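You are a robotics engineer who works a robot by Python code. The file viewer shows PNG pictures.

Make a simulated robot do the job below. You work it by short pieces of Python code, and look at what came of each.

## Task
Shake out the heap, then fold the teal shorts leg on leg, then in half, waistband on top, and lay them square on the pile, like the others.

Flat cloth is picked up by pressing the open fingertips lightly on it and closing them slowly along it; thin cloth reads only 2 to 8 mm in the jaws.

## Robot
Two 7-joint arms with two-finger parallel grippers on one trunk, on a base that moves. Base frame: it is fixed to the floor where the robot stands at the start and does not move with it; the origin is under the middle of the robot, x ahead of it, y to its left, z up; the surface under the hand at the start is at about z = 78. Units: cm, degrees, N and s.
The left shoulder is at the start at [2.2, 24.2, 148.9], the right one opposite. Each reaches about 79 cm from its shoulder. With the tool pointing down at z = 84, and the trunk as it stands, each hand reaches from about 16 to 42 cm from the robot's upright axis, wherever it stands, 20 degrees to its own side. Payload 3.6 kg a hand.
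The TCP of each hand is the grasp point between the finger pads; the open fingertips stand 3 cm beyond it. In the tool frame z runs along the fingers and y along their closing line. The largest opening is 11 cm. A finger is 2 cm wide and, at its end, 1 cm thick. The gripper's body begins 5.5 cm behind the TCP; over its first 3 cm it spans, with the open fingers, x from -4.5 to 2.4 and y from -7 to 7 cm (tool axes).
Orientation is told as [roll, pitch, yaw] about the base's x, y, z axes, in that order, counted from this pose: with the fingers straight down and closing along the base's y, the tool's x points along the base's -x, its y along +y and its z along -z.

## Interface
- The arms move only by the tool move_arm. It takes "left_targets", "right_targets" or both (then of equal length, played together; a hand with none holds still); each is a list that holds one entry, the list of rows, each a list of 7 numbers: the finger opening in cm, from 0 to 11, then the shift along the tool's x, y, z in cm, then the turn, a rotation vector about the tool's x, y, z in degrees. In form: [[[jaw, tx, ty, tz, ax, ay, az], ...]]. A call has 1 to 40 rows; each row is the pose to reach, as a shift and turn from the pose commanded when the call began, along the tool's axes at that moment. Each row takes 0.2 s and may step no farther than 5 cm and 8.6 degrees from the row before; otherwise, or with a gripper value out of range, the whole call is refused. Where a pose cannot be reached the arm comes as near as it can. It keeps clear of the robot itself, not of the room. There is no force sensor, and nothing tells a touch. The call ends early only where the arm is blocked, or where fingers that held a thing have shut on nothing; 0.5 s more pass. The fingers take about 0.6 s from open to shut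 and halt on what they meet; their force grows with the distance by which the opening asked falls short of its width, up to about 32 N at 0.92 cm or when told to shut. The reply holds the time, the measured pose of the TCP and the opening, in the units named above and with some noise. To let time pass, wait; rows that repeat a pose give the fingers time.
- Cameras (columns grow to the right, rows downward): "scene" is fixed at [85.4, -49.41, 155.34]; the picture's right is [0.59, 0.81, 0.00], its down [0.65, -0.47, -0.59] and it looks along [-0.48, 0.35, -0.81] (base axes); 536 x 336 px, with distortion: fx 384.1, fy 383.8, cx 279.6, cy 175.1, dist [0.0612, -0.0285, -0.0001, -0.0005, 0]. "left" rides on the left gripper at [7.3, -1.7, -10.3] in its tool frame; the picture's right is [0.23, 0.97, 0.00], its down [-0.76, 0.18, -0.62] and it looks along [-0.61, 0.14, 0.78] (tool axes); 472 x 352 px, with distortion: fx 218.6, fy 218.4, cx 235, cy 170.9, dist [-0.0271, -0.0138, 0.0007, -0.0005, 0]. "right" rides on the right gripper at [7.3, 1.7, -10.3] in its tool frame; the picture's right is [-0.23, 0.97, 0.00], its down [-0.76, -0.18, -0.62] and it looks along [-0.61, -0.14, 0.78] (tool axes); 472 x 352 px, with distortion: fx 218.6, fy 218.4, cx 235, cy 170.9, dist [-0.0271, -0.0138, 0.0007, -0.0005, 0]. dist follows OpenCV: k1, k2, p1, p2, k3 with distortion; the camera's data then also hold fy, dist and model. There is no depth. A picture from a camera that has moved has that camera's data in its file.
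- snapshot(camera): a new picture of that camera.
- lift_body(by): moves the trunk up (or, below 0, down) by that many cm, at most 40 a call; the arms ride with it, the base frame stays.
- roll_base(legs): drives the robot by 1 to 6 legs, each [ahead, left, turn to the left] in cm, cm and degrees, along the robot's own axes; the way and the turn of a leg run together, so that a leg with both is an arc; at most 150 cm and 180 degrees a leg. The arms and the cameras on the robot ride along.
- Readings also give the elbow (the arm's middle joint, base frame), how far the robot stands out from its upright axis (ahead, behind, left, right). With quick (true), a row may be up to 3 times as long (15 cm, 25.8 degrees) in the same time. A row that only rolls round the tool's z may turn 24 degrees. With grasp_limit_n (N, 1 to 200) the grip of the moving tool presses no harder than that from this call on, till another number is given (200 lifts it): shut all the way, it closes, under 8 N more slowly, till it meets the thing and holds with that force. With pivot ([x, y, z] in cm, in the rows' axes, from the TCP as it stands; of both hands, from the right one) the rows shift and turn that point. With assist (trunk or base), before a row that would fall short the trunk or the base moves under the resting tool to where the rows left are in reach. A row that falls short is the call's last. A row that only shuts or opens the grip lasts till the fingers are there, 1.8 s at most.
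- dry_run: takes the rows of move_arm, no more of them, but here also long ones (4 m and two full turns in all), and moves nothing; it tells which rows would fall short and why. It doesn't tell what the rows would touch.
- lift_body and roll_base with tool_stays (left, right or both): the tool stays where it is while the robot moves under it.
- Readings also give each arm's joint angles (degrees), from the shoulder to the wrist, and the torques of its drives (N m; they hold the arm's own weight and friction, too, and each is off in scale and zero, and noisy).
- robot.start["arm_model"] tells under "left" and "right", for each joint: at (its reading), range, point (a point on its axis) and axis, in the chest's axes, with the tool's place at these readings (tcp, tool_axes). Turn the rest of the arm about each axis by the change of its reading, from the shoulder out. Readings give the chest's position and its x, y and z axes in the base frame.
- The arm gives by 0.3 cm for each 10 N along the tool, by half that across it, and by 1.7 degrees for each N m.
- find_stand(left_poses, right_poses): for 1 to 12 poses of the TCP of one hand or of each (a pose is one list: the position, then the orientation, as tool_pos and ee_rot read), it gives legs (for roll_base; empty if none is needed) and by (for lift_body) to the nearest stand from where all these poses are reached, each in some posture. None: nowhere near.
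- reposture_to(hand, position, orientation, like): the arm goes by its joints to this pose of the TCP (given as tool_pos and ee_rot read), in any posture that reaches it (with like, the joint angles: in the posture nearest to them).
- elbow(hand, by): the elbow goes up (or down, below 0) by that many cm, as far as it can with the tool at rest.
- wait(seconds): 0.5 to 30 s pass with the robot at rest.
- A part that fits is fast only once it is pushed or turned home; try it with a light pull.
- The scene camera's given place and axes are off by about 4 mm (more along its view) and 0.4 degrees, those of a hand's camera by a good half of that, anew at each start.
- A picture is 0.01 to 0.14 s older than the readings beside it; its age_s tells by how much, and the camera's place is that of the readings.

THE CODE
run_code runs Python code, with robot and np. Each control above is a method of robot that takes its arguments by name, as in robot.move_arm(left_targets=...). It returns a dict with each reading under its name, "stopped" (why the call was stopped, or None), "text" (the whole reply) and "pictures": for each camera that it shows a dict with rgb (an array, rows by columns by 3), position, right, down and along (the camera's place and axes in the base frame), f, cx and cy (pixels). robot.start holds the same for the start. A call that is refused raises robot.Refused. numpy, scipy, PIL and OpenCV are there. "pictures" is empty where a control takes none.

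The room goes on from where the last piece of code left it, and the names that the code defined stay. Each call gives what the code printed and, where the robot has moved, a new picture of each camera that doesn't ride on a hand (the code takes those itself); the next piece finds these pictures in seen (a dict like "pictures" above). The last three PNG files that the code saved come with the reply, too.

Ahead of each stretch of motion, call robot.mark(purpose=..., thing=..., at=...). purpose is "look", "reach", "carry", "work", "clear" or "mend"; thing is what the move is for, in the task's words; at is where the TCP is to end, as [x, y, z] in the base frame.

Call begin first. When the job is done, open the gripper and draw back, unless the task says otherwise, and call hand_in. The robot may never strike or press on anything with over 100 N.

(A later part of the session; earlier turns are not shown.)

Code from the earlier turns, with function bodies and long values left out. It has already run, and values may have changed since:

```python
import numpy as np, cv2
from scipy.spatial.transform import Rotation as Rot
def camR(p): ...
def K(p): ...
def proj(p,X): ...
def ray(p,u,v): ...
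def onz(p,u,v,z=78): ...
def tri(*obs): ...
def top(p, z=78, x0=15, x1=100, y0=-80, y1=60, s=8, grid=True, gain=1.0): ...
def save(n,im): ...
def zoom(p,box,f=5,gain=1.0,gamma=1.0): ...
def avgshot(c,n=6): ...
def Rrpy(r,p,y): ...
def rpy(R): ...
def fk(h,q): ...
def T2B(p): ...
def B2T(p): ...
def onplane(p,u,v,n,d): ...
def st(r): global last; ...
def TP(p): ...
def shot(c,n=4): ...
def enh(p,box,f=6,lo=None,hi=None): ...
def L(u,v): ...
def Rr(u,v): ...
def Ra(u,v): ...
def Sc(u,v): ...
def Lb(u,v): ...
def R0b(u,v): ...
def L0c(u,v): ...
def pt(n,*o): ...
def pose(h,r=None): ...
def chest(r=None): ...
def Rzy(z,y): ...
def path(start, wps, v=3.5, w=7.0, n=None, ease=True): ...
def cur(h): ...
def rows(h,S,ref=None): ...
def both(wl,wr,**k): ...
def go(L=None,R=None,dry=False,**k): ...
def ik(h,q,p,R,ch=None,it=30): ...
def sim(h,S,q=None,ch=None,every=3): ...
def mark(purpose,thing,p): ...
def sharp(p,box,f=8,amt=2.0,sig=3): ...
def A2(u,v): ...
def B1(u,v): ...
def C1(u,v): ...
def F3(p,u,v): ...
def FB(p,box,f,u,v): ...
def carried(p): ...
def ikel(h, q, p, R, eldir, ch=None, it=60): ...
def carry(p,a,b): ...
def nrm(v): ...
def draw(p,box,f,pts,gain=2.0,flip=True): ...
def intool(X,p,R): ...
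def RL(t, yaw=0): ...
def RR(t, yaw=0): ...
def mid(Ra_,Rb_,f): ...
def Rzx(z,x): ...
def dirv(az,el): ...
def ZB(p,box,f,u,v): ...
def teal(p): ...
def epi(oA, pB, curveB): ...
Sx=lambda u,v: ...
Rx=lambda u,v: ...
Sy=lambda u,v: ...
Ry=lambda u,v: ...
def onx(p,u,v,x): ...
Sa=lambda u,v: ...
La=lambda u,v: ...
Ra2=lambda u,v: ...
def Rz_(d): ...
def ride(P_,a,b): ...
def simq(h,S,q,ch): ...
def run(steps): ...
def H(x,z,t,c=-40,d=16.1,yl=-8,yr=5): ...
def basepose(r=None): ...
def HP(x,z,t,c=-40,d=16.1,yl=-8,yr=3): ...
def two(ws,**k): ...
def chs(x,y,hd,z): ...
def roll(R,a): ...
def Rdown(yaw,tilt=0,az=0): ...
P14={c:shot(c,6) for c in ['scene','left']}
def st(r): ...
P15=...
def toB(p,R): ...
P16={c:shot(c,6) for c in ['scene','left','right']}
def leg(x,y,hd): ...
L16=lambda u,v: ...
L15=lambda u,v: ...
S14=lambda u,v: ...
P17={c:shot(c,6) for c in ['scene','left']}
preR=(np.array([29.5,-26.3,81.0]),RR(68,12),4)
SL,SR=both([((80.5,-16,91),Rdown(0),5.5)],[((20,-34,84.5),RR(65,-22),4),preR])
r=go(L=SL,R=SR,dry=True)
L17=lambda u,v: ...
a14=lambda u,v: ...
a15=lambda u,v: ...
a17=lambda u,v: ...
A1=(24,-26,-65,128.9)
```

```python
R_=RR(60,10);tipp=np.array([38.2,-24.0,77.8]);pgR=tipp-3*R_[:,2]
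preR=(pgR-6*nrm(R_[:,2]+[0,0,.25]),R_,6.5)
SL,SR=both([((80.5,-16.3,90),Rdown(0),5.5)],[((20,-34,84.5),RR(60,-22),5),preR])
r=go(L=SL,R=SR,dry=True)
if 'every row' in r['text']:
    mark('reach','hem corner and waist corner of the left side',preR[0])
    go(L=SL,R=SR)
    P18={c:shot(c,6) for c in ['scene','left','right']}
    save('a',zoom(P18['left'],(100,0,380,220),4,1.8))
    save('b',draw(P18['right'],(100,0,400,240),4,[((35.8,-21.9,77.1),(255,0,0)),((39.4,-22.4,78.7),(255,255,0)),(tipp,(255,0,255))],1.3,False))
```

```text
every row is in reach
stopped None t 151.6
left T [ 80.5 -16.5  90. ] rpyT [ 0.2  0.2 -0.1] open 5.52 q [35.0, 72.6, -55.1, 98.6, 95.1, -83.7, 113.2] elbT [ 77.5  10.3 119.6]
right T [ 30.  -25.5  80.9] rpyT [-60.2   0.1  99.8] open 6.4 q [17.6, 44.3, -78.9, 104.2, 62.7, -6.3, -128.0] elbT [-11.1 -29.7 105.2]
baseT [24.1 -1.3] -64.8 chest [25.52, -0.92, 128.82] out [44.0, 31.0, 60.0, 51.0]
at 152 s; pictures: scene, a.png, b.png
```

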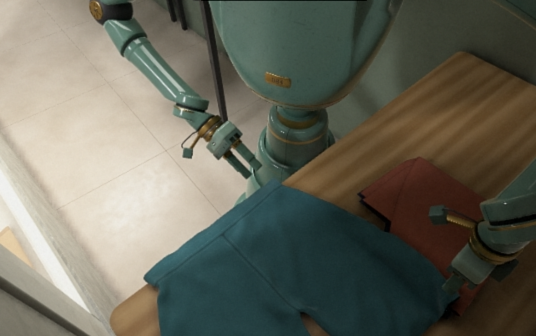

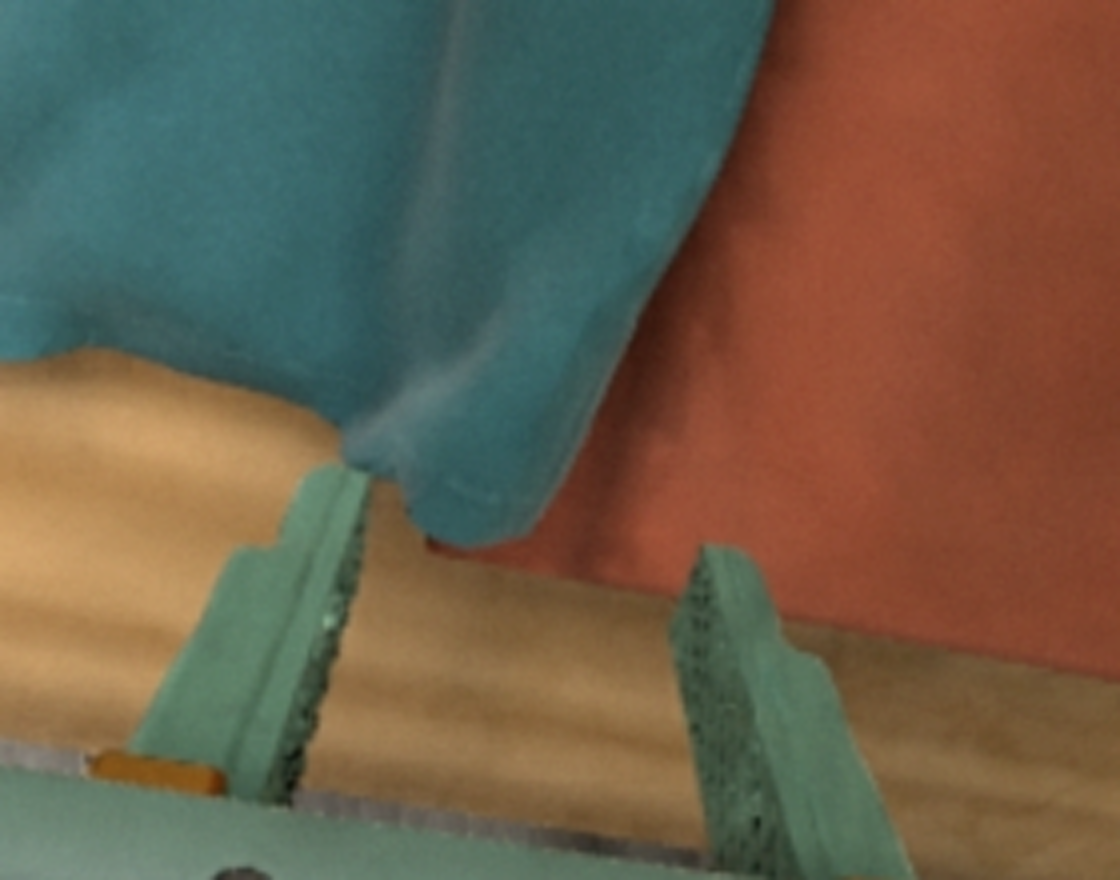

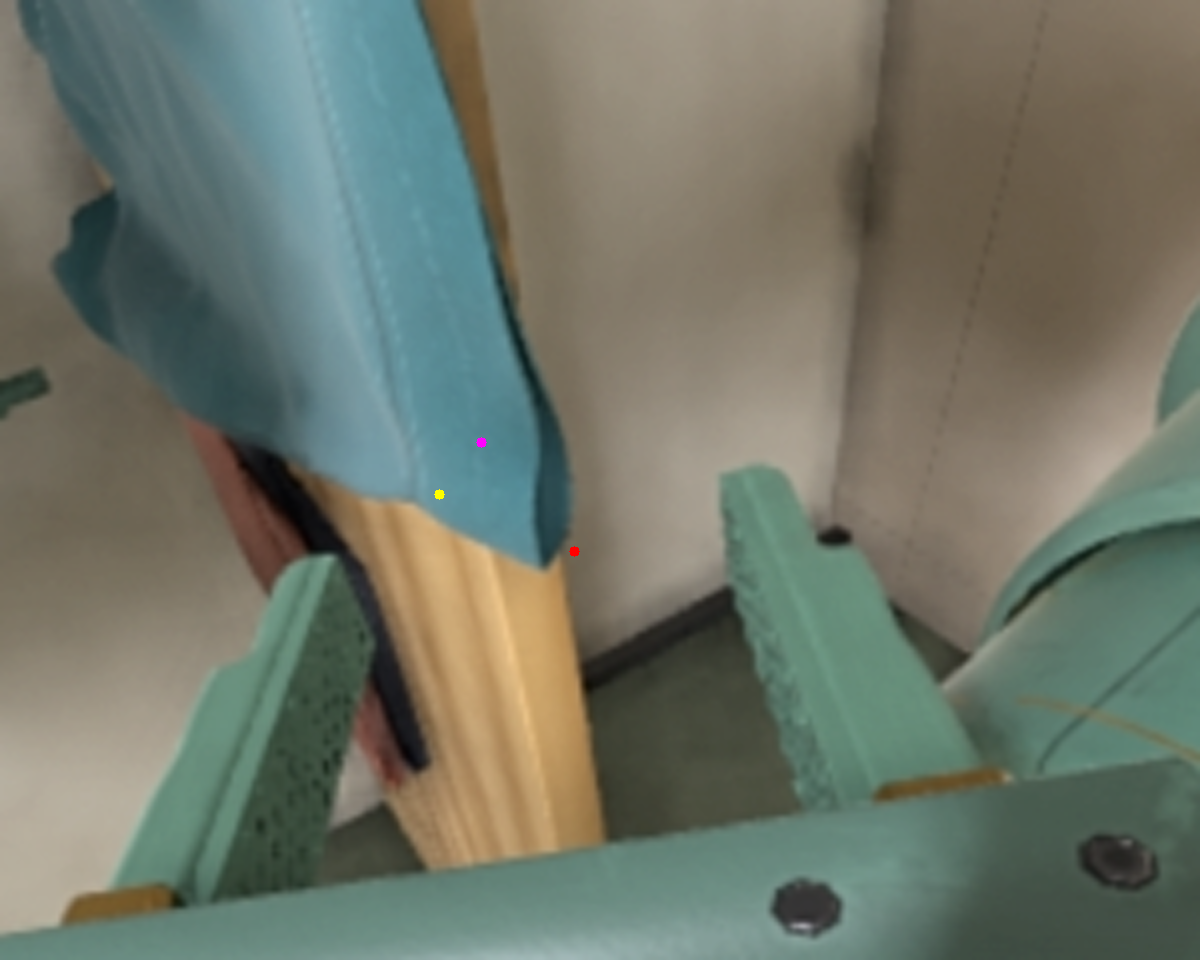

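```python
L18=lambda u,v:ZB(P18['left'],(100,0,380,220),4,u,v)
pt('pile corner',L18(428,548),L17(533,234))
pt('hem outer',L18(532,533),L17(574,214))
pt('hem ridge',L18(345,440),L17(500,180))
pt('hem bend',L18(415,520),L17(528,205))
for uv in [(532,533),(590,420),(640,315),(720,170)]: print(uv,[np.round(onz(*L18(*uv),z),1) for z in (81,82)])
R18=lambda u,v:ZB(P18['right'],(100,0,400,240),4,u,v)
for z in (77.3,78): print(np.round(onz(*R18(545,830),z),1),np.round(onz(*R18(495,570),z),1),np.round(onz(*R18(430,860),z),1))
pt('wc',R18(545,570),a17(350,190));pt('wg',R18(415,503),a17(445,280))
```

```text
pile corner [ 85.6 -18.4  79.2] [0.04 0.04]
hem outer [ 82.7 -16.2  82.7] [0.01 0.01]
hem ridge [ 82.3 -20.8  80.7] [0.03 0.03]
hem bend [ 82.6 -18.8  83.4] [0.03 0.03]
(532, 533) [array([ 83.6, -16. ,  81. ]), array([ 83.1, -16.1,  82. ])]
(590, 420) [array([ 80.5, -15.3,  81. ]), array([ 80.1, -15.5,  82. ])]
(640, 315) [array([ 78. , -14.9,  81. ]), array([ 77.8, -15. ,  82. ])]
(720, 170) [array([ 75. , -14.1,  81. ]), array([ 74.9, -14.4,  82. ])]
[41.8 -3.1 77.3] [ 40.5 -18.4  77.3] [85.8 57.6 77.3]
[39.8 -6.2 78. ] [ 38.7 -20.   78. ] [79.6 48.7 78. ]
wc [ 36.6 -21.3  77.4] [0.22 0.22]
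wg [ 40.1 -22.2  79.1] [0.18 0.18]
at 152 s; pictures: none, as the robot has not moved
```

```python
def redmask(im):
    im=im.astype(float);return (im[...,0]/(im[...,1]+1))
for z in (79,79.5,80,80.5,81,81.5):
    out=[]
    for p in (P16['left'],P17['left'],P18['left']):
        im=cv2.GaussianBlur(redmask(top(p,z=z,x0=78,x1=90,y0=-20,y1=14,s=20,grid=False)),(0,0),1.5)
        # far edge at y=-8..-2, left edge at x=80..82
        col=im[:,int((14+2)*20):int((14+8)*20)].mean(1);gx=np.argmax(np.gradient(col)[30:200])+30
        row=im[int((90-82.5)*20):int((90-80.5)*20)].mean(0);gy=np.argmax(np.gradient(row)[20:220])+20
        out.append((round(90-gx/20,2),round(14-gy/20,2)))
    print(z,[(float(a_),float(b_)) for a_,b_ in out])
```

```text
79 [(85.2, 10.45), (85.3, 9.6), (85.7, 10.75)]
79.5 [(85.05, 9.9), (85.1, 9.2), (85.4, 10.05)]
80 [(84.9, 9.3), (84.95, 8.8), (85.1, 9.4)]
80.5 [(84.8, 8.7), (84.75, 8.45), (84.8, 8.7)]
81 [(84.65, 8.1), (84.6, 8.05), (84.5, 8.0)]
81.5 [(84.5, 7.55), (84.45, 7.7), (84.2, 7.35)]
at 152 s; pictures: none, as the robot has not moved
```

```python
tipp=np.array([38.4,-23.8,78.3]);pgR=tipp-3*R_[:,2]
pgL=np.array([80.7,-17.3,83.95])
SL,SR=both([(pgL,Rdown(0),6)],[(pgR,R_,6.5)],v=2.2)
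for j in (4.5,3,1.5,0): SL.append((pgL,Rdown(0),j));SR.append((pgR,R_,j))
mark('reach','hem corner and waist corner of the left side',pgR)
go(L=SL,R=SR)
P19={c:shot(c,3) for c in ['left','right']}
save('a',np.hstack([zoom(P19['left'],(120,0,360,220),3,1.8),zoom(P19['right'],(120,0,360,220),3,1.3)]))
```

```text
stopped None t 163.9
left T [ 80.8 -17.4  84. ] rpyT [-0.2 -0.1 -0. ] open 0.63 q [32.4, 65.0, -56.4, 88.6, 88.3, -77.4, 108.1] elbT [ 76.4   8.3 115.9]
right T [ 35.9 -24.3  79.9] rpyT [-60.   -0.4 100.3] open 0.31 q [13.5, 32.6, -70.9, 98.0, 61.2, -15.9, -126.3] elbT [ -6.7 -26.8 101.5]
baseT [24.1 -1.3] -64.8 chest [25.52, -0.93, 128.82] out [45.0, 31.0, 58.0, 46.0]
at 164 s; pictures: scene, a.png
```

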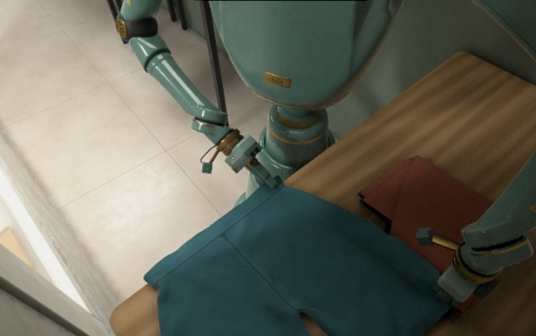

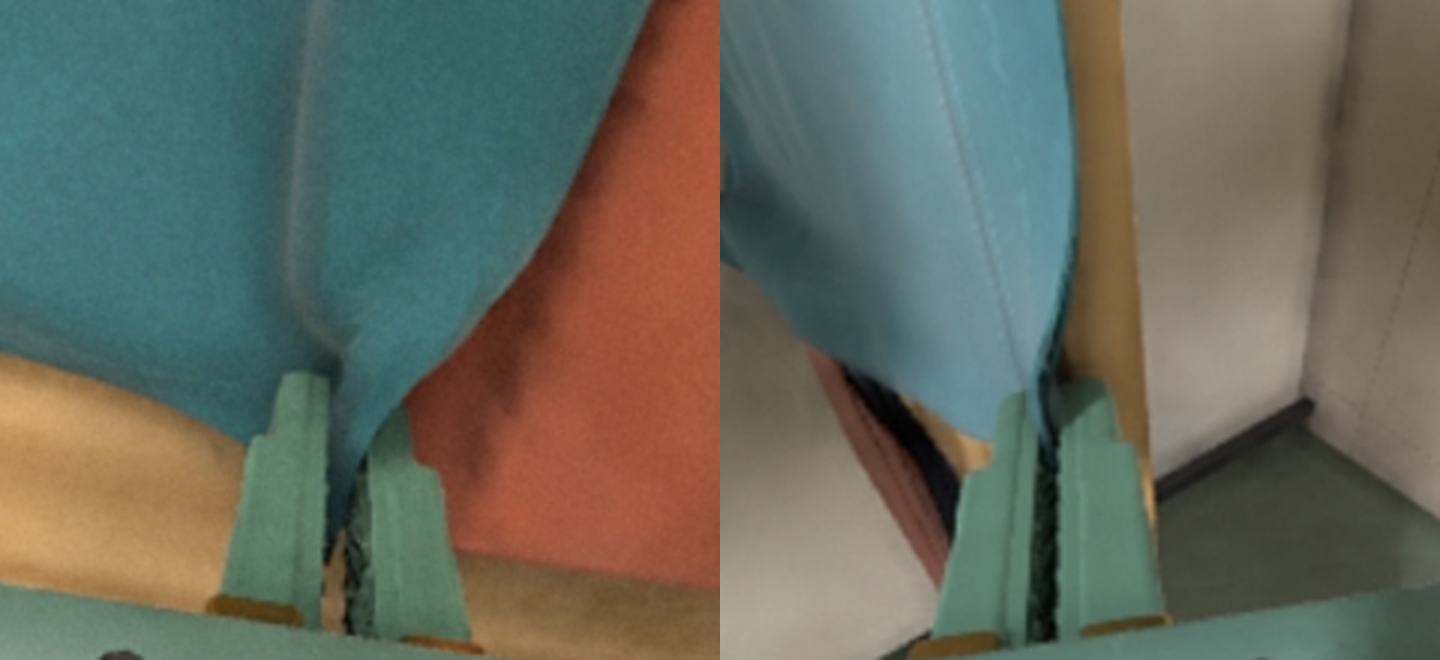

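```python
def tp(tip,R,j=0): return (np.array(tip,float)-3*R[:,2],R,j)
w1L=[tp((80.7,-20,88),Rdown(0)),tp((80.7,-29.5,96),Rdown(0))]
w1R=[tp((38.3,-25.2,84),roll(RR(66,9),32)),tp((38.3,-29.8,89.3),roll(RR(70,6),75))]
w2L=[tp((81,-59,89),Rdown(0,12,-15)),tp((81,-62.6,79.8),Rdown(0,17,-15))]
w2R=[tp((38.3,-55,84.5),roll(RR(64,0),145)),tp((38.3,-56.4,79.8),roll(RR(62,-5),180))]
_=run([('m',w1L,w1R),('base',(24.1,-22.3,-64.8,128.8)),('m',w2L,w2R)])
SL,SR=both(w1L,w1R,v=2.5,w=7)
r=go(L=SL,R=SR,dry=True)
if 'every row' in r['text']:
    mark('work','fold the teal shorts leg on leg',SR[-1][0])
    go(L=SL,R=SR)
    P20={c:shot(c,2) for c in ['left','right']}
    save('a',np.hstack([zoom(P20['left'],(0,0,472,260),1.6,1.8),zoom(P20['right'],(0,0,472,260),1.6,1.3)]))
```

```text
move
  left: end [ 81. -29.  99.] q [  58.   54.  -56.   84.  106. -112.  125.] err 0.0 margin 47 |q6|min 79 elbow y -1..8 zmin 116 end [ 77.  -1. 118.]
  right: end [ 35. -30.  90.] q [  5.  36. -49. 112.  79. -27. -62.] err 0.0 margin 32 |q6|min 16 elbow y -27..-25 zmin 102 end [-10. -25. 102.]
base (24.1, -22.3, -64.8, 128.8) [array([ 81., -50.,  99.]), array([ 36., -51.,  90.])]
move
  left: end [ 80. -62.  83.] q [ 58.  20. -63.  36.  64. -74. 105.] err 0.0 margin 34 |q6|min 74 elbow y -36..-23 zmin 112 end [ 66. -36. 112.]
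  right: end [ 36. -56.  81.] q [ -4.  18. -30.  95.  74. -37.  36.] err 0.0 margin 32 |q6|min 27 elbow y -46..-39 zmin 98 end [ -4. -39.  98.]
every row is in reach
stopped None t 167.5
left T [ 80.6 -29.5  98.9] rpyT [-0.1 -0.1 -0.1] open 0.35 q [58.2, 54.8, -56.0, 84.6, 106.0, -111.2, 124.5] elbT [ 77.1  -0.7 118.3]
right T [ 35.5 -30.   90.3] rpyT [-36.3 -64.9  44.8] open 0.31 q [4.2, 35.3, -48.6, 112.7, 78.2, -27.3, -61.3] elbT [ -9.8 -24.4 102. ]
baseT [24.1 -1.3] -64.8 chest [25.55, -0.95, 128.82] out [56.0, 31.0, 56.0, 48.0]
at 168 s; pictures: scene, a.png
```

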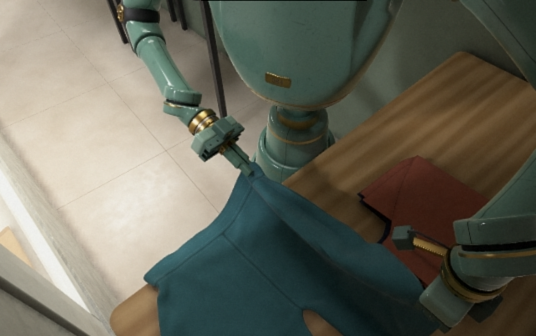

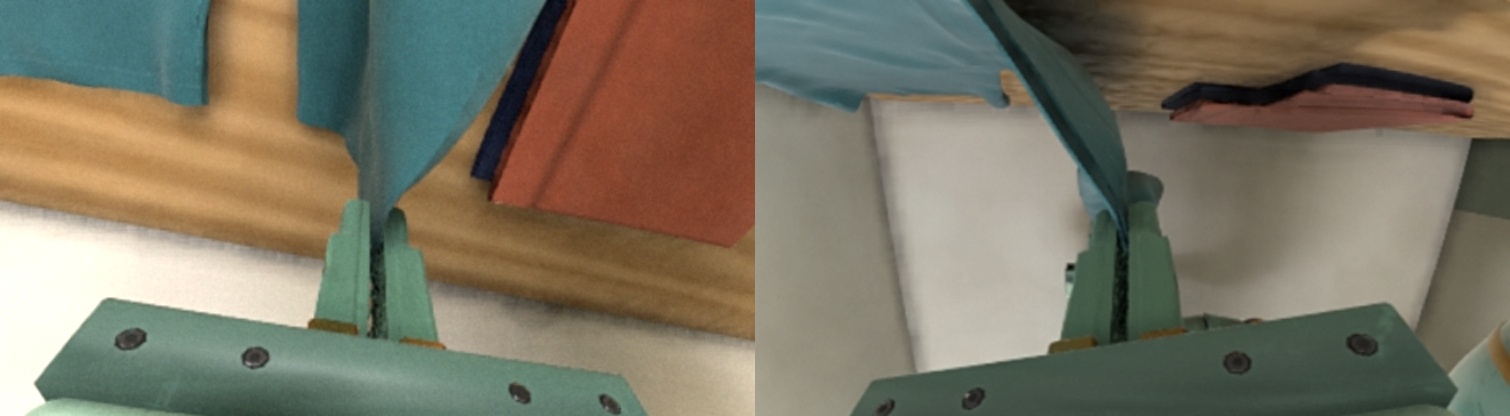

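```python
b,h=basepose()
mark('work','fold the teal shorts leg on leg',(35.5,-51,90.3))
r=robot.roll_base(legs=[leg(b[0],b[1]-21,h)]);st(r)
P21={c:shot(c,2) for c in ['left','right','scene']}
save('a',np.hstack([zoom(P21['left'],(0,0,472,260),1.6,1.8),zoom(P21['right'],(0,0,472,260),1.6,1.3)]))
save('b',top(P21['left'],z=78.3,x0=65,x1=100,y0=-80,y1=-20,s=14,gain=1.8))
```

```text
stopped None t 170.3
left T [ 80.4 -50.8  99. ] rpyT [-0.1 -0.1 -0.3] open 0.35 q [58.2, 54.8, -56.0, 84.6, 106.0, -111.2, 124.5] elbT [ 77.  -22.  118.3]
right T [ 35.3 -51.2  90.4] rpyT [-35.4 -64.8  43.8] open 0.31 q [4.0, 35.4, -48.4, 113.0, 77.4, -27.8, -60.0] elbT [-10.  -45.4 102. ]
baseT [ 24.  -22.7] -65.4 chest [27.76, -22.01, 128.83] out [56.0, 30.0, 56.0, 48.0]
at 170 s; pictures: scene, a.png, b.png
```

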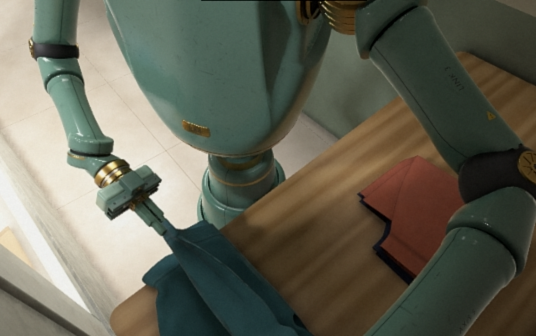

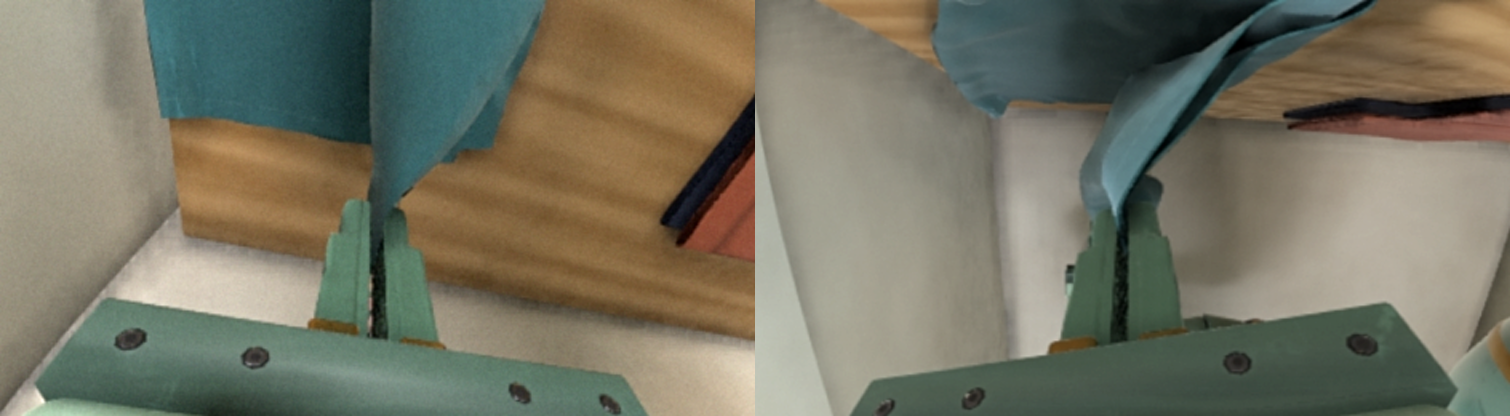

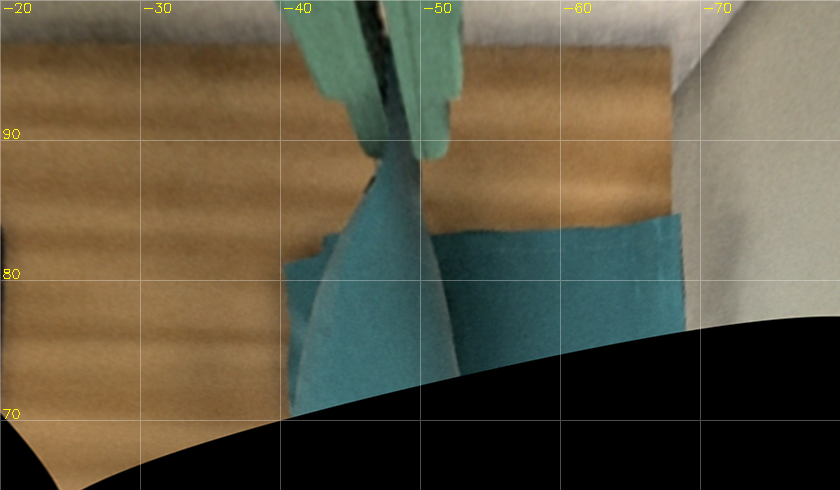

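```python
w2L=[tp((81,-60,89.5),Rdown(0,12,-15)),tp((81.6,-64.8,80.0),Rdown(0,22,-15))]
w2R=[tp((38.3,-55,85),roll(RR(64,0),140)),tp((38.3,-56.4,80.3),roll(RR(64,-5),180))]
SL,SR=both(w2L,w2R,v=2.2,w=7)
simq('left',SL,last['left_joint angles'],chest());simq('right',SR,last['right_joint angles'],chest())
r=go(L=SL,R=SR,dry=True)
if 'every row' in r['text']:
    mark('work','fold the teal shorts leg on leg',SR[-1][0])
    go(L=SL,R=SR)
    P22={c:shot(c,4) for c in ['left','right','scene']}
    save('a',np.hstack([zoom(P22['left'],(0,0,472,260),1.6,1.8),zoom(P22['right'],(0,0,472,260),1.6,1.3)]))
    save('b',top(P22['scene'],z=78.7,x0=25,x1=80,y0=-75,y1=-25,s=16,gain=2.6))
```

```text
left: end [ 81. -65.  83.] q [ 61.  14. -66.  24.  59. -67. 103.] err 0.0 margin 22 |q6|min 67 elbow y -38..-22 zmin 113 end [ 64. -38. 113.]
  right: end [ 36. -56.  82.] q [ -4.  17. -30.  94.  78. -36.  31.] err 0.0 margin 31 |q6|min 28 elbow y -45..-39 zmin 98 end [ -4. -39.  98.]
every row is in reach
stopped None t 174.7
left T [ 80.5 -64.5  82.8] rpyT [ -6.  -21.4   0.8] open 0.35 q [60.8, 15.1, -65.7, 25.8, 58.7, -67.7, 103.3] elbT [ 64.  -38.1 112.8]
right T [ 35.6 -56.2  81.6] rpyT [ 64.   -0.1 -95. ] open 0.31 q [-3.6, 17.9, -30.9, 94.3, 78.3, -35.6, 31.7] elbT [ -4.1 -38.9  98.5]
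baseT [ 24.  -22.6] -65.4 chest [27.72, -22.03, 128.84] out [66.0, 30.0, 37.0, 39.0]
at 175 s; pictures: scene, a.png, b.png
```

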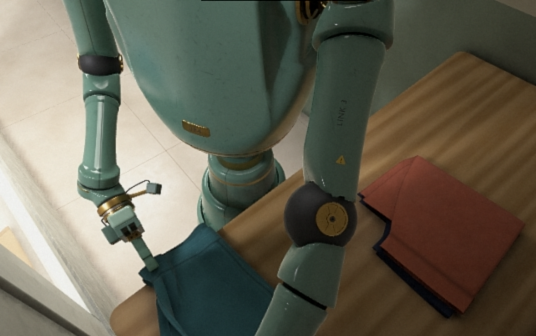

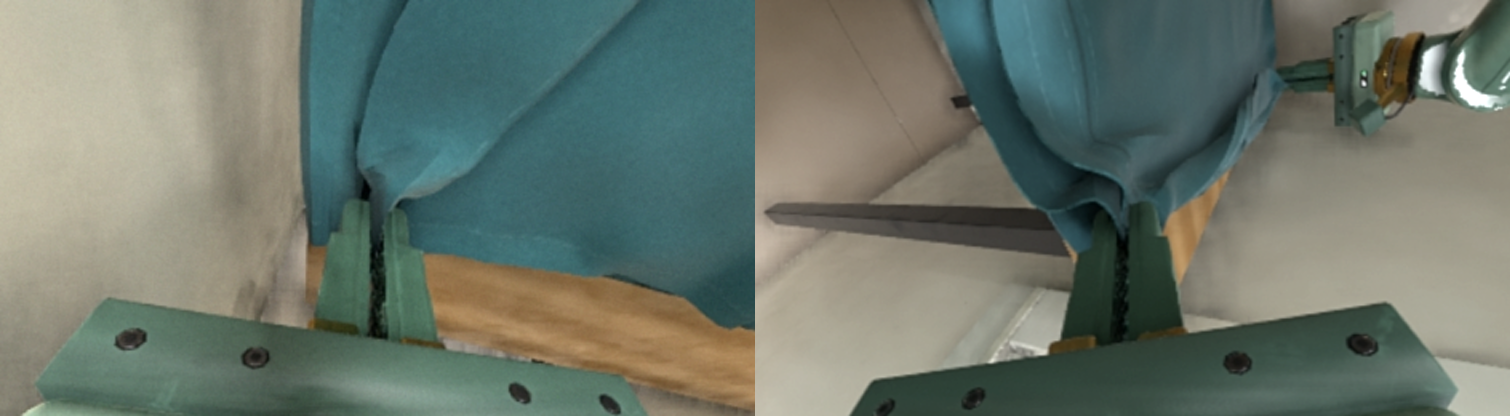

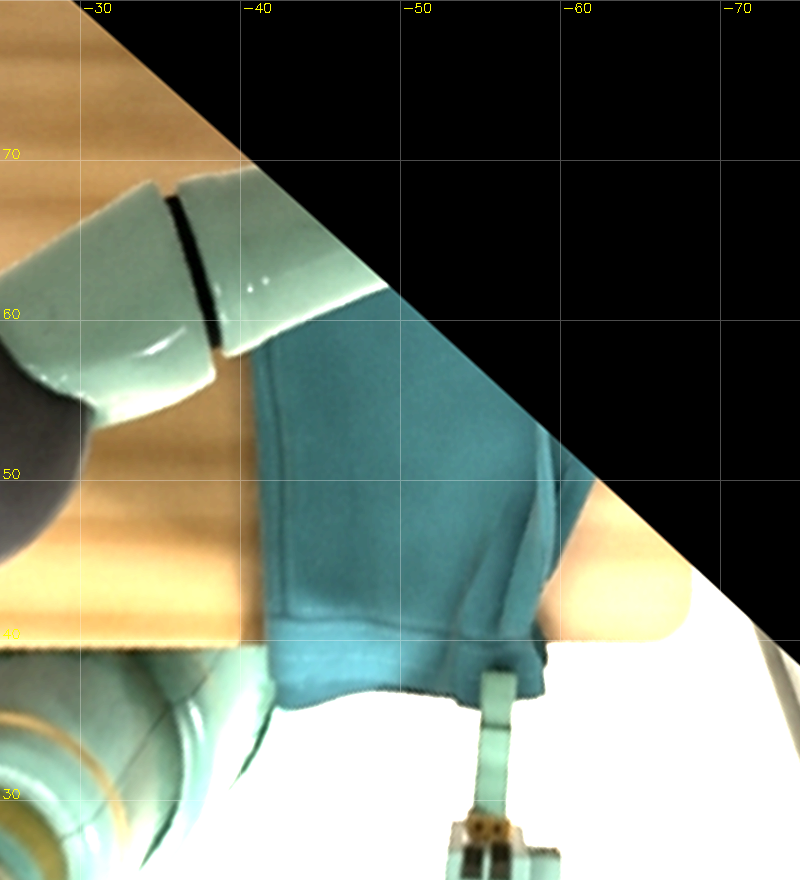

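```python
wl=[tp((81.5,-66.6,80.1),Rdown(0,25,-28),3.6),tp((81.3,-70,81.3),Rdown(0,33,-42),4),tp((78,-68,90),Rdown(0,28,-40),5),tp((64,-55,104),Rdown(0,0),8)]
SL=path(cur('left'),wl[:2],v=1.6,w=6,ease=False);SL+=path(SL[-1],wl[2:])
simq('left',SL,last['left_joint angles'],chest())
r=go(L=SL,dry=True)
if 'every row' in r['text']:
    mark('clear','hem of the teal shorts',SL[-1][0])
    go(L=SL)
    P23={c:shot(c,4) for c in ['left','right','scene']}
    save('a',np.hstack([zoom(P23['left'],(0,0,472,260),1.6,1.8),zoom(P23['right'],(0,0,472,260),1.6,1.3)]))
    save('b',top(P23['left'],z=79,x0=50,x1=95,y0=-80,y1=-30,s=16,gain=2))
```

```text
left: end [ 64. -55. 107.] q [  72.   44.  -65.  103.  122. -128.  165.] err 0.0 margin 7 |q6|min 51 elbow y -38..-29 zmin 112 end [ 76. -29. 121.]
every row is in reach
stopped None t 178.8
left T [ 64.  -55.1 107. ] rpyT [-0.2  0.   0.4] open 7.85 q [74.2, 44.9, -68.3, 103.4, 121.2, -124.3, 163.8] elbT [ 75.8 -29.  121.6]
right T [ 35.6 -56.2  81.6] rpyT [ 63.9  -0.2 -95. ] open 0.31 q [-3.7, 18.0, -30.9, 94.5, 78.0, -35.6, 31.8] elbT [ -4.1 -38.8  98.5]
baseT [ 24.  -22.6] -65.4 chest [27.73, -22.05, 128.87] out [53.0, 30.0, 52.0, 39.0]
at 179 s; pictures: scene, a.png, b.png
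```

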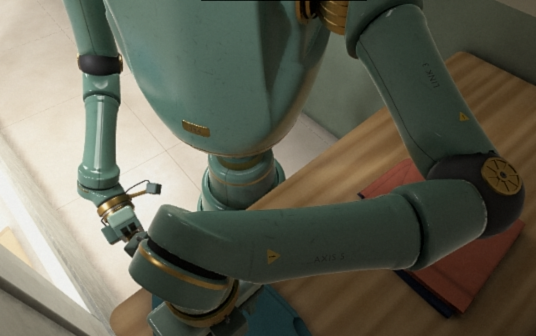

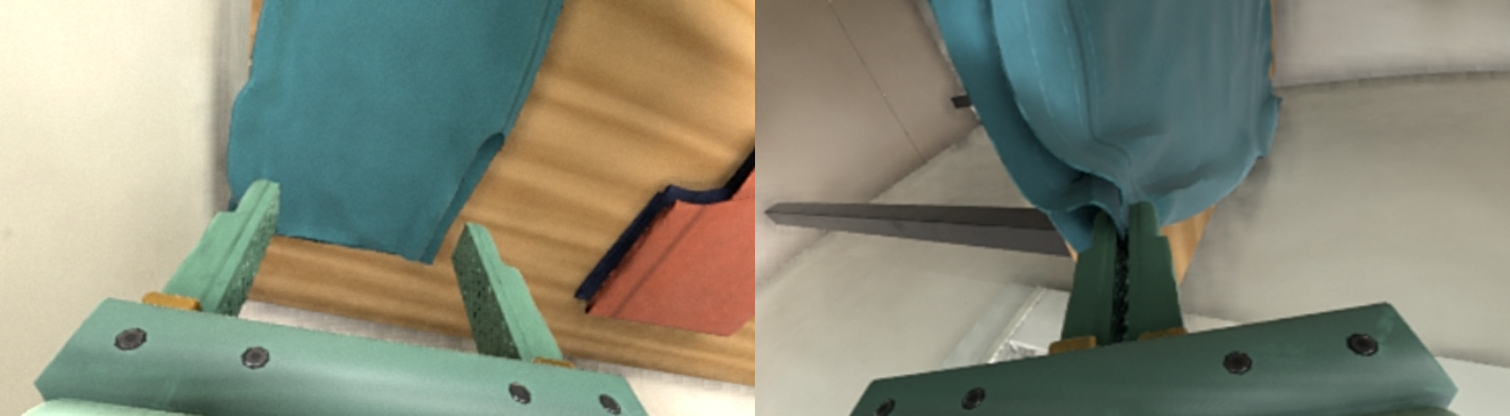

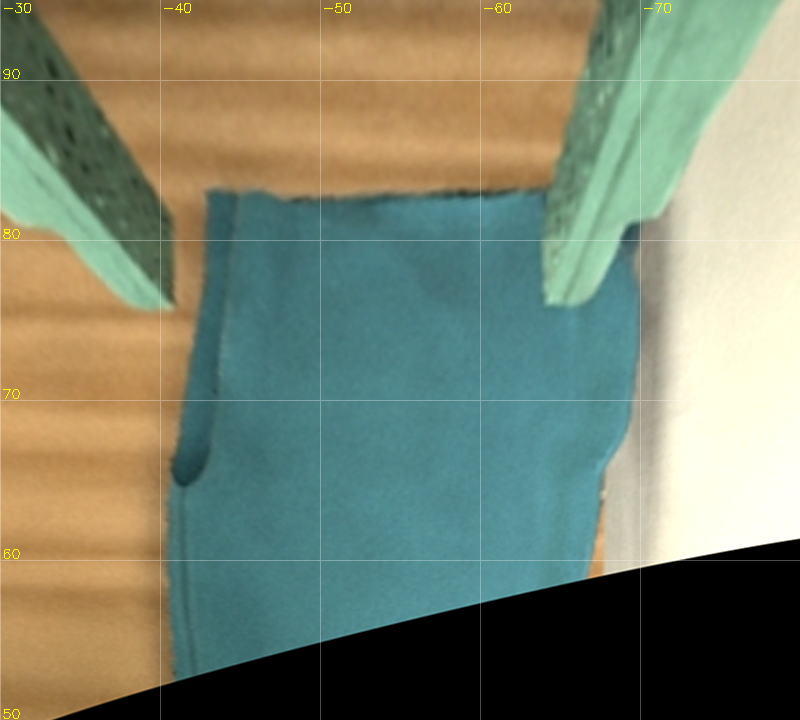

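```python
NOW=(24,-22.6,-65.4,128.9);B0=(-4,-30,-15,128.9);B0l=(-4,-30,-15,123);B1=(22,-30,-15,123)
def pit(R,d): return Rot.from_euler('y',d,degrees=True).as_matrix()@R   # d>0 turns the fingers back
gL=RL(58,-20);gR=RR(58,0)
tL=np.array([38.2,-43.8,78.3]);tR=np.array([38.2,-56.2,78.3])
def both2(x,z,d,j=0): return [tp((x,tL[1],z),pit(gL,d),j)],[tp((x,tR[1],z),pit(gR,d),j)]
plan=[('m',None,[((30,-55.7,82.5),roll(RR(64,-5),180),3),((28,-53,89),roll(RR(55,-30),90),3),((28,-52,91),RR(50,-50),5)]),
 ('base',B0),('base',B0l),
 ('m',[((42,-30,96),RL(40,-10),6),(tL-9*gL[:,2],gL,6)],[(tR-9*gR[:,2],gR,6)]),
 ('m',*both2(38.2,78.3,0)),('m',*both2(43,95,25)),('base',B1),('m',*both2(75,80.5,50))]
_=run(plan)
```

```text
move
  right: end [ 28. -52.  91.] q [-12.  27. -51. 132. -10. -75. -23.] err 0.0 margin 11 |q6|min 35 elbow y -39..-31 zmin 99 end [-10. -36. 101.]
base (-4, -30, -15, 128.9) [array([ 47., -20., 107.]), array([ 21., -46.,  91.])]
base (-4, -30, -15, 123) [array([ 47., -20., 100.]), array([ 21., -46.,  85.])]
move
  left: end [ 31. -41.  83.] q [  44.   12. -102.  104.   15. -113.   45.] err 0.0 margin 10 |q6|min 113 elbow y -9..5 zmin 98 end [27. -9. 98.]
  right: end [ 31. -56.  83.] q [  0.  38. -43. 119.  -8. -52. -21.] err 0.0 margin 13 |q6|min 52 elbow y -72..-66 zmin 95 end [-10. -72.  97.]
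move
  left: end [ 36. -43.  80.] q [  49.    9. -105.   92.   13.  -99.   44.] err 0.0 margin 32 |q6|min 99 elbow y -11..-10 zmin 99 end [ 29. -11. 100.]
  right: end [ 36. -56.  80.] q [  9.  32. -46. 105.  -8. -46. -23.] err 0.0 margin 29 |q6|min 46 elbow y -71..-70 zmin 96 end [ -5. -70.  96.]
move
  left: end [ 42. -43.  97.] q [  66.   17.  -78.  109.   66. -108.   28.] err 0.0 margin 34 |q6|min 100 elbow y -11..-9 zmin 100 end [ 35.  -9. 109.]
  right: end [ 41. -56.  98.] q [  40.   25.  -39.  115.   65. -115.  -19.] err 0.0 margin 26 |q6|min 51 elbow y -72..-71 zmin 96 end [ 10. -71. 100.]
base (22, -30, -15, 123) [array([ 68., -43.,  97.]), array([ 67., -56.,  98.])]
move
  left: end [ 75. -43.  83.] q [ 60.  10. -73.  67.  78. -79. -12.] err 0.0 margin 33 |q6|min 79 elbow y -12..-9 zmin 106 end [ 60. -12. 106.]
  right: end [ 75. -56.  83.] q [  52.    8.  -45.   60.   65. -103.  -40.] err 0.0 margin 31 |q6|min 103 elbow y -70..-63 zmin 100 end [ 44. -63. 103.]
at 179 s; pictures: none, as the robot has not moved
```

```python
rideR=(np.array([21,-53,91.]),RR(52,-5),5)
qR,e_,el=ikel('right',[-30,5,8,125,40,-35,-105],rideR[0],rideR[1],(-1,.35,-.5),ch=chs(*B0));print(np.round(qR),e_,np.round(el))
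bR=ride(rideR,chs(*B0),chs(*NOW));print(np.round(bR[0]))
S1=path(cur('right'),[((30,-55.7,82.3),roll(RR(64,-5),180),3),((27,-54,87),roll(RR(58,-22),150),3)])
q1=simq('right',S1,last['right_joint angles'],chest())
c,C=chest()
for f in np.linspace(0,1,6):
    x,R,pts,_=fk('right',q1*(1-f)+qR*f);print(np.round(c+C@x),np.round(c+C@pts[3]),np.round(c+C@(x+R@[9.5,1.7,-10.3])))
plan=[('q','right',qR),
 ('base',B0),('base',B0l),
 ('m',[((42,-30,96),RL(40,-10),6),(tL-9*gL[:,2],gL,6)],[(tR-9*gR[:,2],gR,6)]),
 ('m',*both2(38.2,78.3,0)),('m',*both2(43,95,25)),('base',B1),('m',*both2(75,80.5,50))]
_=run(plan)
```

```text
[-38.  -8.  -9. 134.  12. -49. -91.] 0.010415127443235143 [-22. -45. 104.]
[ 22. -57.  91.]
  right: end [ 27. -54.  87.] q [-26.  19. -19. 121.  44. -38.  37.] err 0.0 margin 23 |q6|min 33 elbow y -39..-30 zmin 99 end [-10. -30. 102.]
[ 27. -54.  87.] [-10. -30. 102.] [ 21. -42.  90.]
[ 27. -54.  88.] [ -8. -27. 102.] [ 19. -43.  87.]
[ 27. -55.  89.] [ -6. -25. 102.] [ 16. -46.  87.]
[ 26. -55.  90.] [ -4. -22. 102.] [ 13. -49.  88.]
[ 24. -56.  90.] [ -2. -20. 103.] [ 11. -52.  91.]
[ 22. -56.  91.] [  1. -18. 104.] [  9. -54.  96.]
base (-4, -30, -15, 128.9) [array([ 47., -20., 107.]), array([ 21., -53.,  91.])]
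base (-4, -30, -15, 123) [array([ 47., -20., 100.]), array([ 21., -53.,  85.])]
move
  left: end [ 31. -41.  83.] q [  44.   12. -102.  104.   15. -113.   45.] err 0.0 margin 10 |q6|min 113 elbow y -9..5 zmin 98 end [27. -9. 98.]
  right: end [ 31. -56.  83.] q [-18.  -0.  -7. 119.  21. -45. -93.] err 0.0 margin 11 |q6|min 45 elbow y -52..-46 zmin 93 end [-14. -52.  93.]
move
  left: end [ 36. -43.  80.] q [  49.    9. -105.   92.   13.  -99.   44.] err 0.0 margin 32 |q6|min 99 elbow y -11..-10 zmin 99 end [ 29. -11. 100.]
  right: end [ 36. -56.  80.] q [ -9.  -2.  -8. 105.  19. -40. -94.] err 0.0 margin 21 |q6|min 40 elbow y -52..-52 zmin 92 end [ -9. -52.  92.]
move
  left: end [ 42. -43.  97.] q [  66.   17.  -78.  109.   66. -108.   28.] err 0.0 margin 34 |q6|min 100 elbow y -11..-9 zmin 100 end [ 35.  -9. 109.]
  right: end [ 41. -56.  98.] q [  24.  -23.    1.  115.   30. -126.  -68.] err 0.0 margin 0 |q6|min 48 elbow y -52..-46 zmin 92 end [ 10. -46.  97.]
base (22, -30, -15, 123) [array([ 68., -43.,  97.]), array([ 67., -56.,  98.])]
move
  left: end [ 75. -43.  83.] q [ 60.  10. -73.  67.  78. -79. -12.] err 0.0 margin 33 |q6|min 79 elbow y -12..-9 zmin 106 end [ 60. -12. 106.]
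  right: end [ 75. -56.  83.] q [  43.  -15.    2.   60.   24. -110.  -63.] err 0.0 margin 1 |q6|min 110 elbow y -52..-46 zmin 97 end [ 43. -52. 101.]
at 179 s; pictures: none, as the robot has not moved
```

```python
qR,e_,el=ikel('right',[-30,5,8,125,40,-35,-105],rideR[0],rideR[1],(-1,.17,-.5),ch=chs(*B0));print(np.round(qR),e_,np.round(el))
pr,Rr0=pose('right')
o=(pr,Rr0,2.2)
S1=[o]+path(o,[((30,-55.7,82.3),roll(RR(64,-5),180),3),((27,-54,87),roll(RR(58,-22),150),5)])
mark('clear','waistband of the teal shorts',S1[-1][0])
go(R=S1)
x,R,_,_=fk('right',qR);c,C=chest();pos,ori=toB(c+C@x,C@R)
mark('reach','waistband of the teal shorts',(21,-53,91))
r=robot.reposture_to(hand='right',position=pos,orientation=ori,like=[float(v) for v in qR]);st(r)
lg=leg(-4,-30,-15);print(lg)
# sweep of the right hand and its camera along the arc
b,h=basepose();pr,Rr0=pose('right');pts=[pr+3*Rr0[:,2],pr+Rr0@[9.8,1.7,-10.3],pose('right')[0]-19*Rr0[:,2],B2T(last['right_elbow'])]
xy=b.copy();N=20;mins=np.full(4,99.)
for i in range(N):
    xy=xy+Rz_(h+lg[2]*(i+.5)/N)[:2,:2]@np.array(lg[:2])/N
    for k_,p_ in enumerate(pts): mins[k_]=min(mins[k_],(xy+Rz_(lg[2]*(i+1)/N)[:2,:2]@(p_[:2]-b))[1])
print(xy,mins)
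```

```text
[-36.  -0. -13. 134.   6. -50. -79.] 0.0007058510813631152 [-23. -49. 103.]
stopped None t 181.8
left T [ 64.1 -55.1 107. ] rpyT [0.  0.2 0.4] open 7.85 q [74.2, 44.9, -68.3, 103.2, 121.5, -124.3, 163.6] elbT [ 75.8 -29.  121.6]
right T [ 27.1 -54.1  86.9] rpyT [ 54.5 -24.8 -95.3] open 4.86 q [-25.9, 18.6, -18.2, 121.1, 45.4, -38.8, 35.3] elbT [ -9.5 -29.2 101.5]
baseT [ 24.  -22.6] -65.4 chest [27.73, -22.03, 128.86] out [53.0, 30.0, 52.0, 40.0]
stopped None t 184.3
left T [ 64.1 -55.1 107. ] rpyT [-0.1  0.2  0.4] open 7.85 q [74.2, 44.9, -68.3, 103.1, 121.5, -124.3, 163.6] elbT [ 75.8 -29.  121.6]
right T [ 22.3 -56.3  91. ] rpyT [-51.8   0.   35. ] open 4.86 q [-36.2, -1.0, -12.6, 134.6, 6.7, -50.4, -79.7] elbT [ -2.4 -19.9 103.1]
baseT [ 24.  -22.6] -65.4 chest [27.72, -22.02, 128.87] out [53.0, 30.0, 52.0, 30.0]
[-17.167949954310593, -24.46437358986949, 50.400000000000006]
[ -4.00225542 -30.00059341] [-57.93726757 -61.78691591 -51.55447914 -48.62114769]
at 184 s; pictures: scene
```

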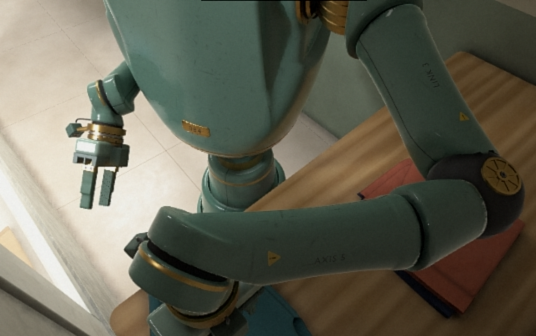

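```python
mark('reach','waistband of the teal shorts',(21,-53,85))
r=robot.roll_base(legs=[lg]);st(r)
r=robot.lift_body(by=-6);st(r)
P24={c:shot(c,6) for c in ['left','right','scene']}
save('a',top(P24['scene'],z=78.7,x0=25,x1=80,y0=-75,y1=-25,s=16,gain=2.6))
save('b',top(P24['left'],z=79,x0=30,x1=95,y0=-80,y1=-25,s=14,gain=2))
save('c',zoom(P24['right'],(0,0,472,260),2.5,1.3))
```

```text
stopped None t 187.3
left T [ 46.8 -19.9 107. ] rpyT [-0.1  0.2 51.1] open 7.85 q [74.2, 44.9, -68.3, 103.2, 121.5, -124.3, 163.6] elbT [ 33.9   5.7 121.6]
right T [ 21.2 -53.   91. ] rpyT [-51.8  -0.2  85.6] open 4.86 q [-36.2, -1.1, -12.6, 134.6, 6.6, -50.4, -79.5] elbT [-22.5 -49.1 103.1]
baseT [ -3.5 -30. ] -14.4 chest [2.12, -30.89, 128.86] out [53.0, 31.0, 52.0, 30.0]
stopped None t 188.6
left T [ 46.8 -19.9 101. ] rpyT [-0.1  0.1 51.2] open 7.85 q [95.1, 48.7, -93.0, 107.1, 120.8, -104.3, 156.9] elbT [ 35.5   6.7 122. ]
right T [ 21.2 -52.9  85.1] rpyT [-51.9  -0.2  85.6] open 4.86 q [-32.1, 14.9, -22.1, 135.9, -6.2, -53.1, -53.4] elbT [-22.1 -57.7  97.2]
baseT [ -3.5 -30. ] -14.4 chest [3.54, -31.05, 122.86] out [52.0, 31.0, 52.0, 38.0]
at 189 s; pictures: scene, a.png, b.png, c.png
```

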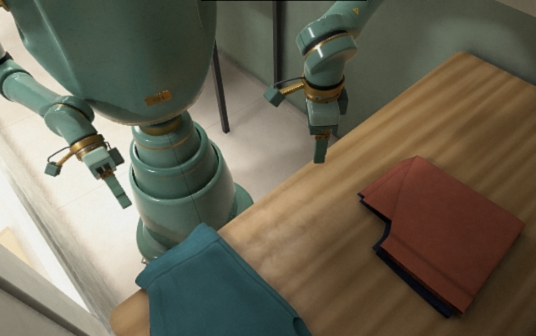

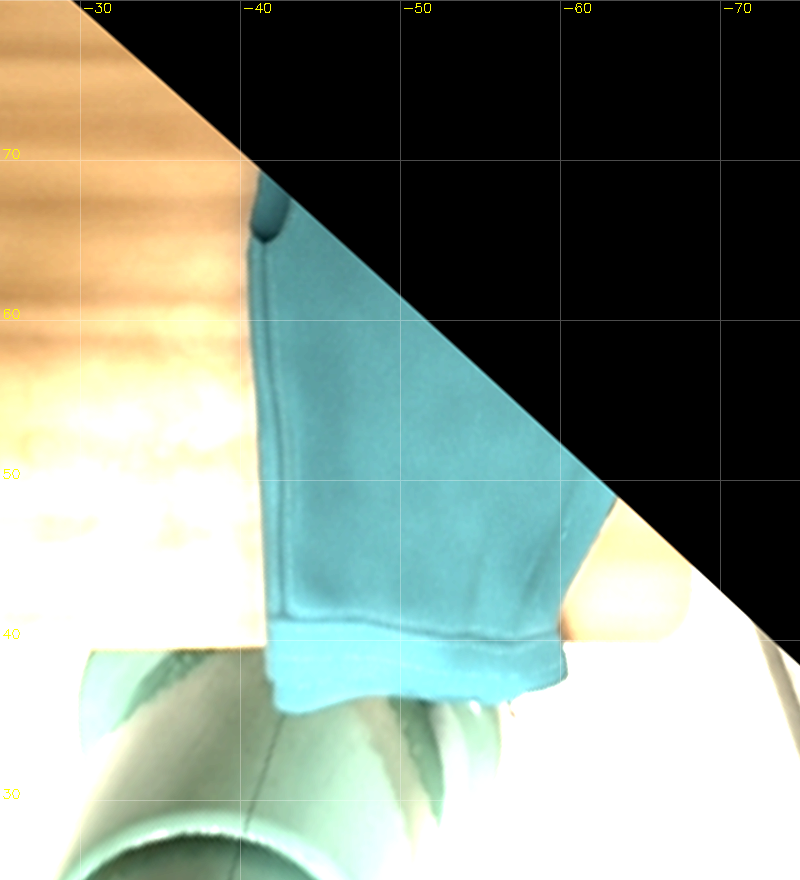

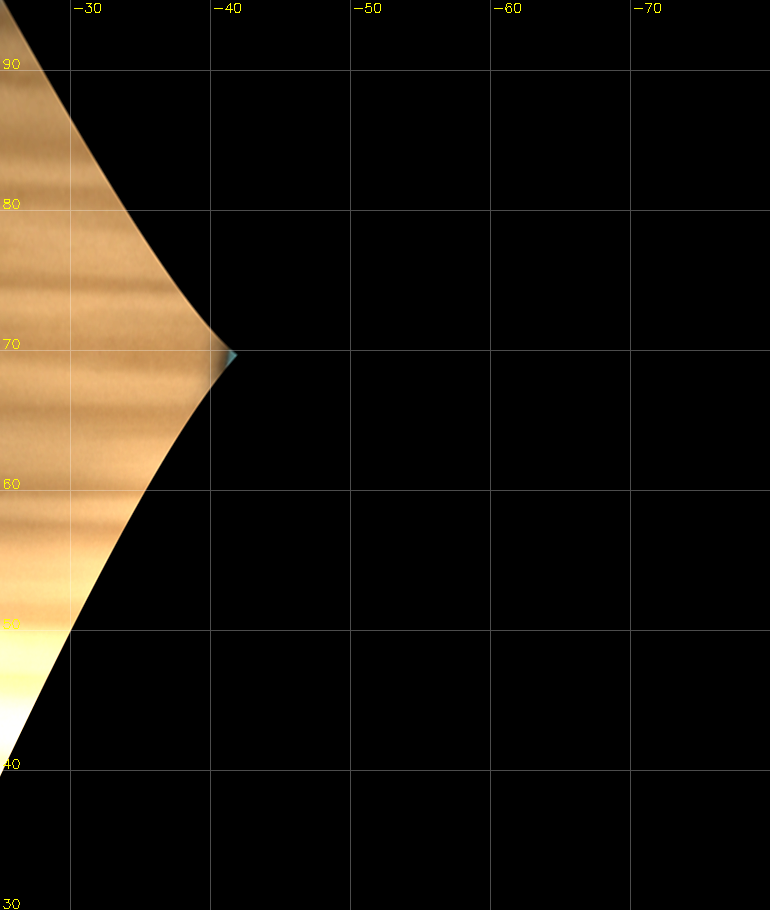

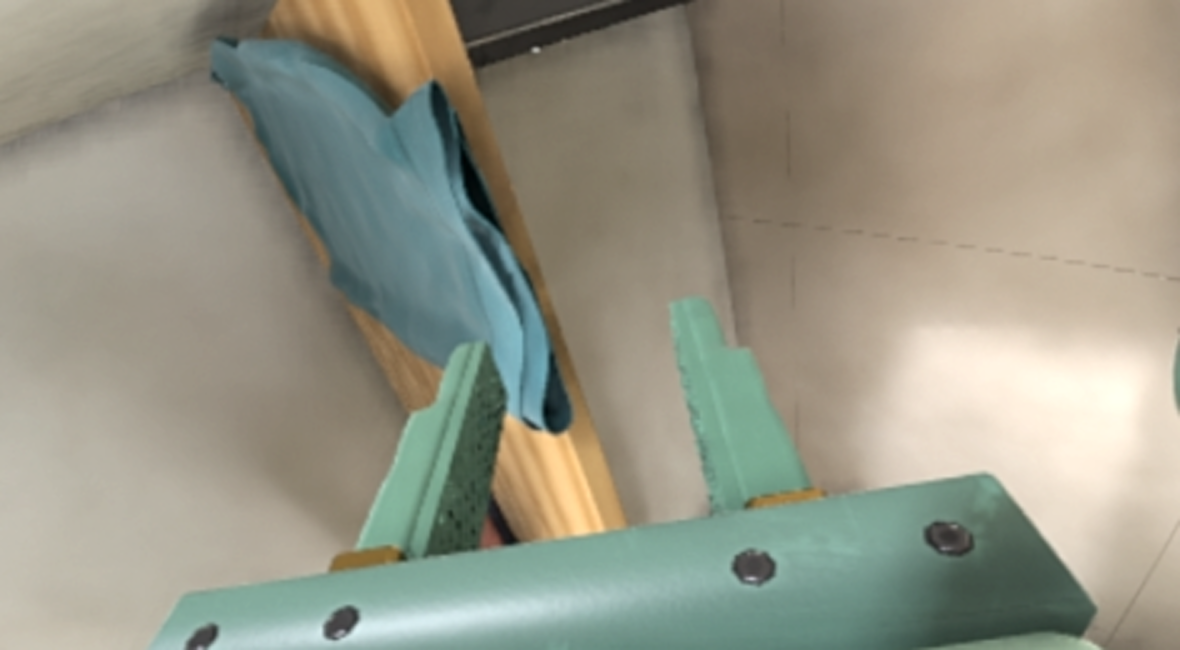

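```python
gL=RL(60,-20);gR=RR(60,0)
tL=np.array([38.3,-44.3,78.5]);tR=np.array([38.3,-56.3,78.5])
B1=(22,-30,-14.4,122.9)
preL=(tL-3*gL[:,2]-6*nrm(gL[:,2]+[0,0,.25]),gL,7);preR=(tR-3*gR[:,2]-6*nrm(gR[:,2]+[0,0,.25]),gR,7)
wl=[((39,-29,95),mid(pose('left')[1],gL,.65),7),((31.5,-37,86),gL,7),preL]
plan=[('m',wl,[preR]),
 ('m',*both2(38.3,78.5,0)),('m',*both2(43,95,25)),('base',B1),('m',*both2(75,80.5,50))]
_=run(plan)
SL,SR=both(wl,[preR],w=7.5)
r=go(L=SL,R=SR,dry=True)
```

```text
move
  left: end [ 30. -41.  82.] q [  77.  -12. -142.  102.   53. -121.   94.] err 0.0 margin 5 |q6|min 105 elbow y -23..6 zmin 110 end [ 33. -23. 110.]
  right: end [ 30. -56.  82.] q [-15.  20. -21. 118.  -3. -38. -55.] err 0.0 margin 10 |q6|min 38 elbow y -62..-58 zmin 94 end [-15. -62.  94.]
move
  left: end [ 36. -43.  80.] q [  79.  -13. -145.   92.   47. -103.   86.] err 0.0 margin 2 |q6|min 103 elbow y -24..-23 zmin 111 end [ 33. -24. 112.]
  right: end [ 36. -56.  80.] q [ -4.  17. -24. 107.  -1. -37. -56.] err 0.0 margin 30 |q6|min 37 elbow y -62..-62 zmin 93 end [ -9. -62.  93.]
move
  left: end [ 41. -43.  97.] q [ 114.    4. -127.  111.   68.  -66.   54.] err 0.0 margin 4 |q6|min 66 elbow y -24..-16 zmin 113 end [ 37. -16. 130.]
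  right: end [ 41. -56.  97.] q [  26.    1.  -16.  118.   50. -127.  -40.] err 0.0 margin 24 |q6|min 44 elbow y -63..-58 zmin 92 end [  9. -58.  94.]
base (22, -30, -14.4, 122.9) [array([ 67., -43.,  98.]), array([ 67., -56.,  98.])]
move
  left: end [ 75. -43.  83.] q [  90.    4. -127.   67.  105.  -41.  -11.] err 0.0 margin 16 |q6|min 39 elbow y -16..-15 zmin 118 end [ 63. -16. 118.]
  right: end [ 74. -56.  83.] q [  43.   -1.  -21.   64.   47. -110.  -49.] err 0.0 margin 22 |q6|min 110 elbow y -59..-58 zmin 95 end [ 42. -58. 100.]
left hand would fall short: row 23, 24, 25, 26, 27, 28 (row 23: the arm would meet the robot's body; short by 1.9 cm and 7.0 degrees; another posture of the arm reaches the last pose; with assist the robot looks for a place from which the rows are in reach)
at 189 s; pictures: scene
```

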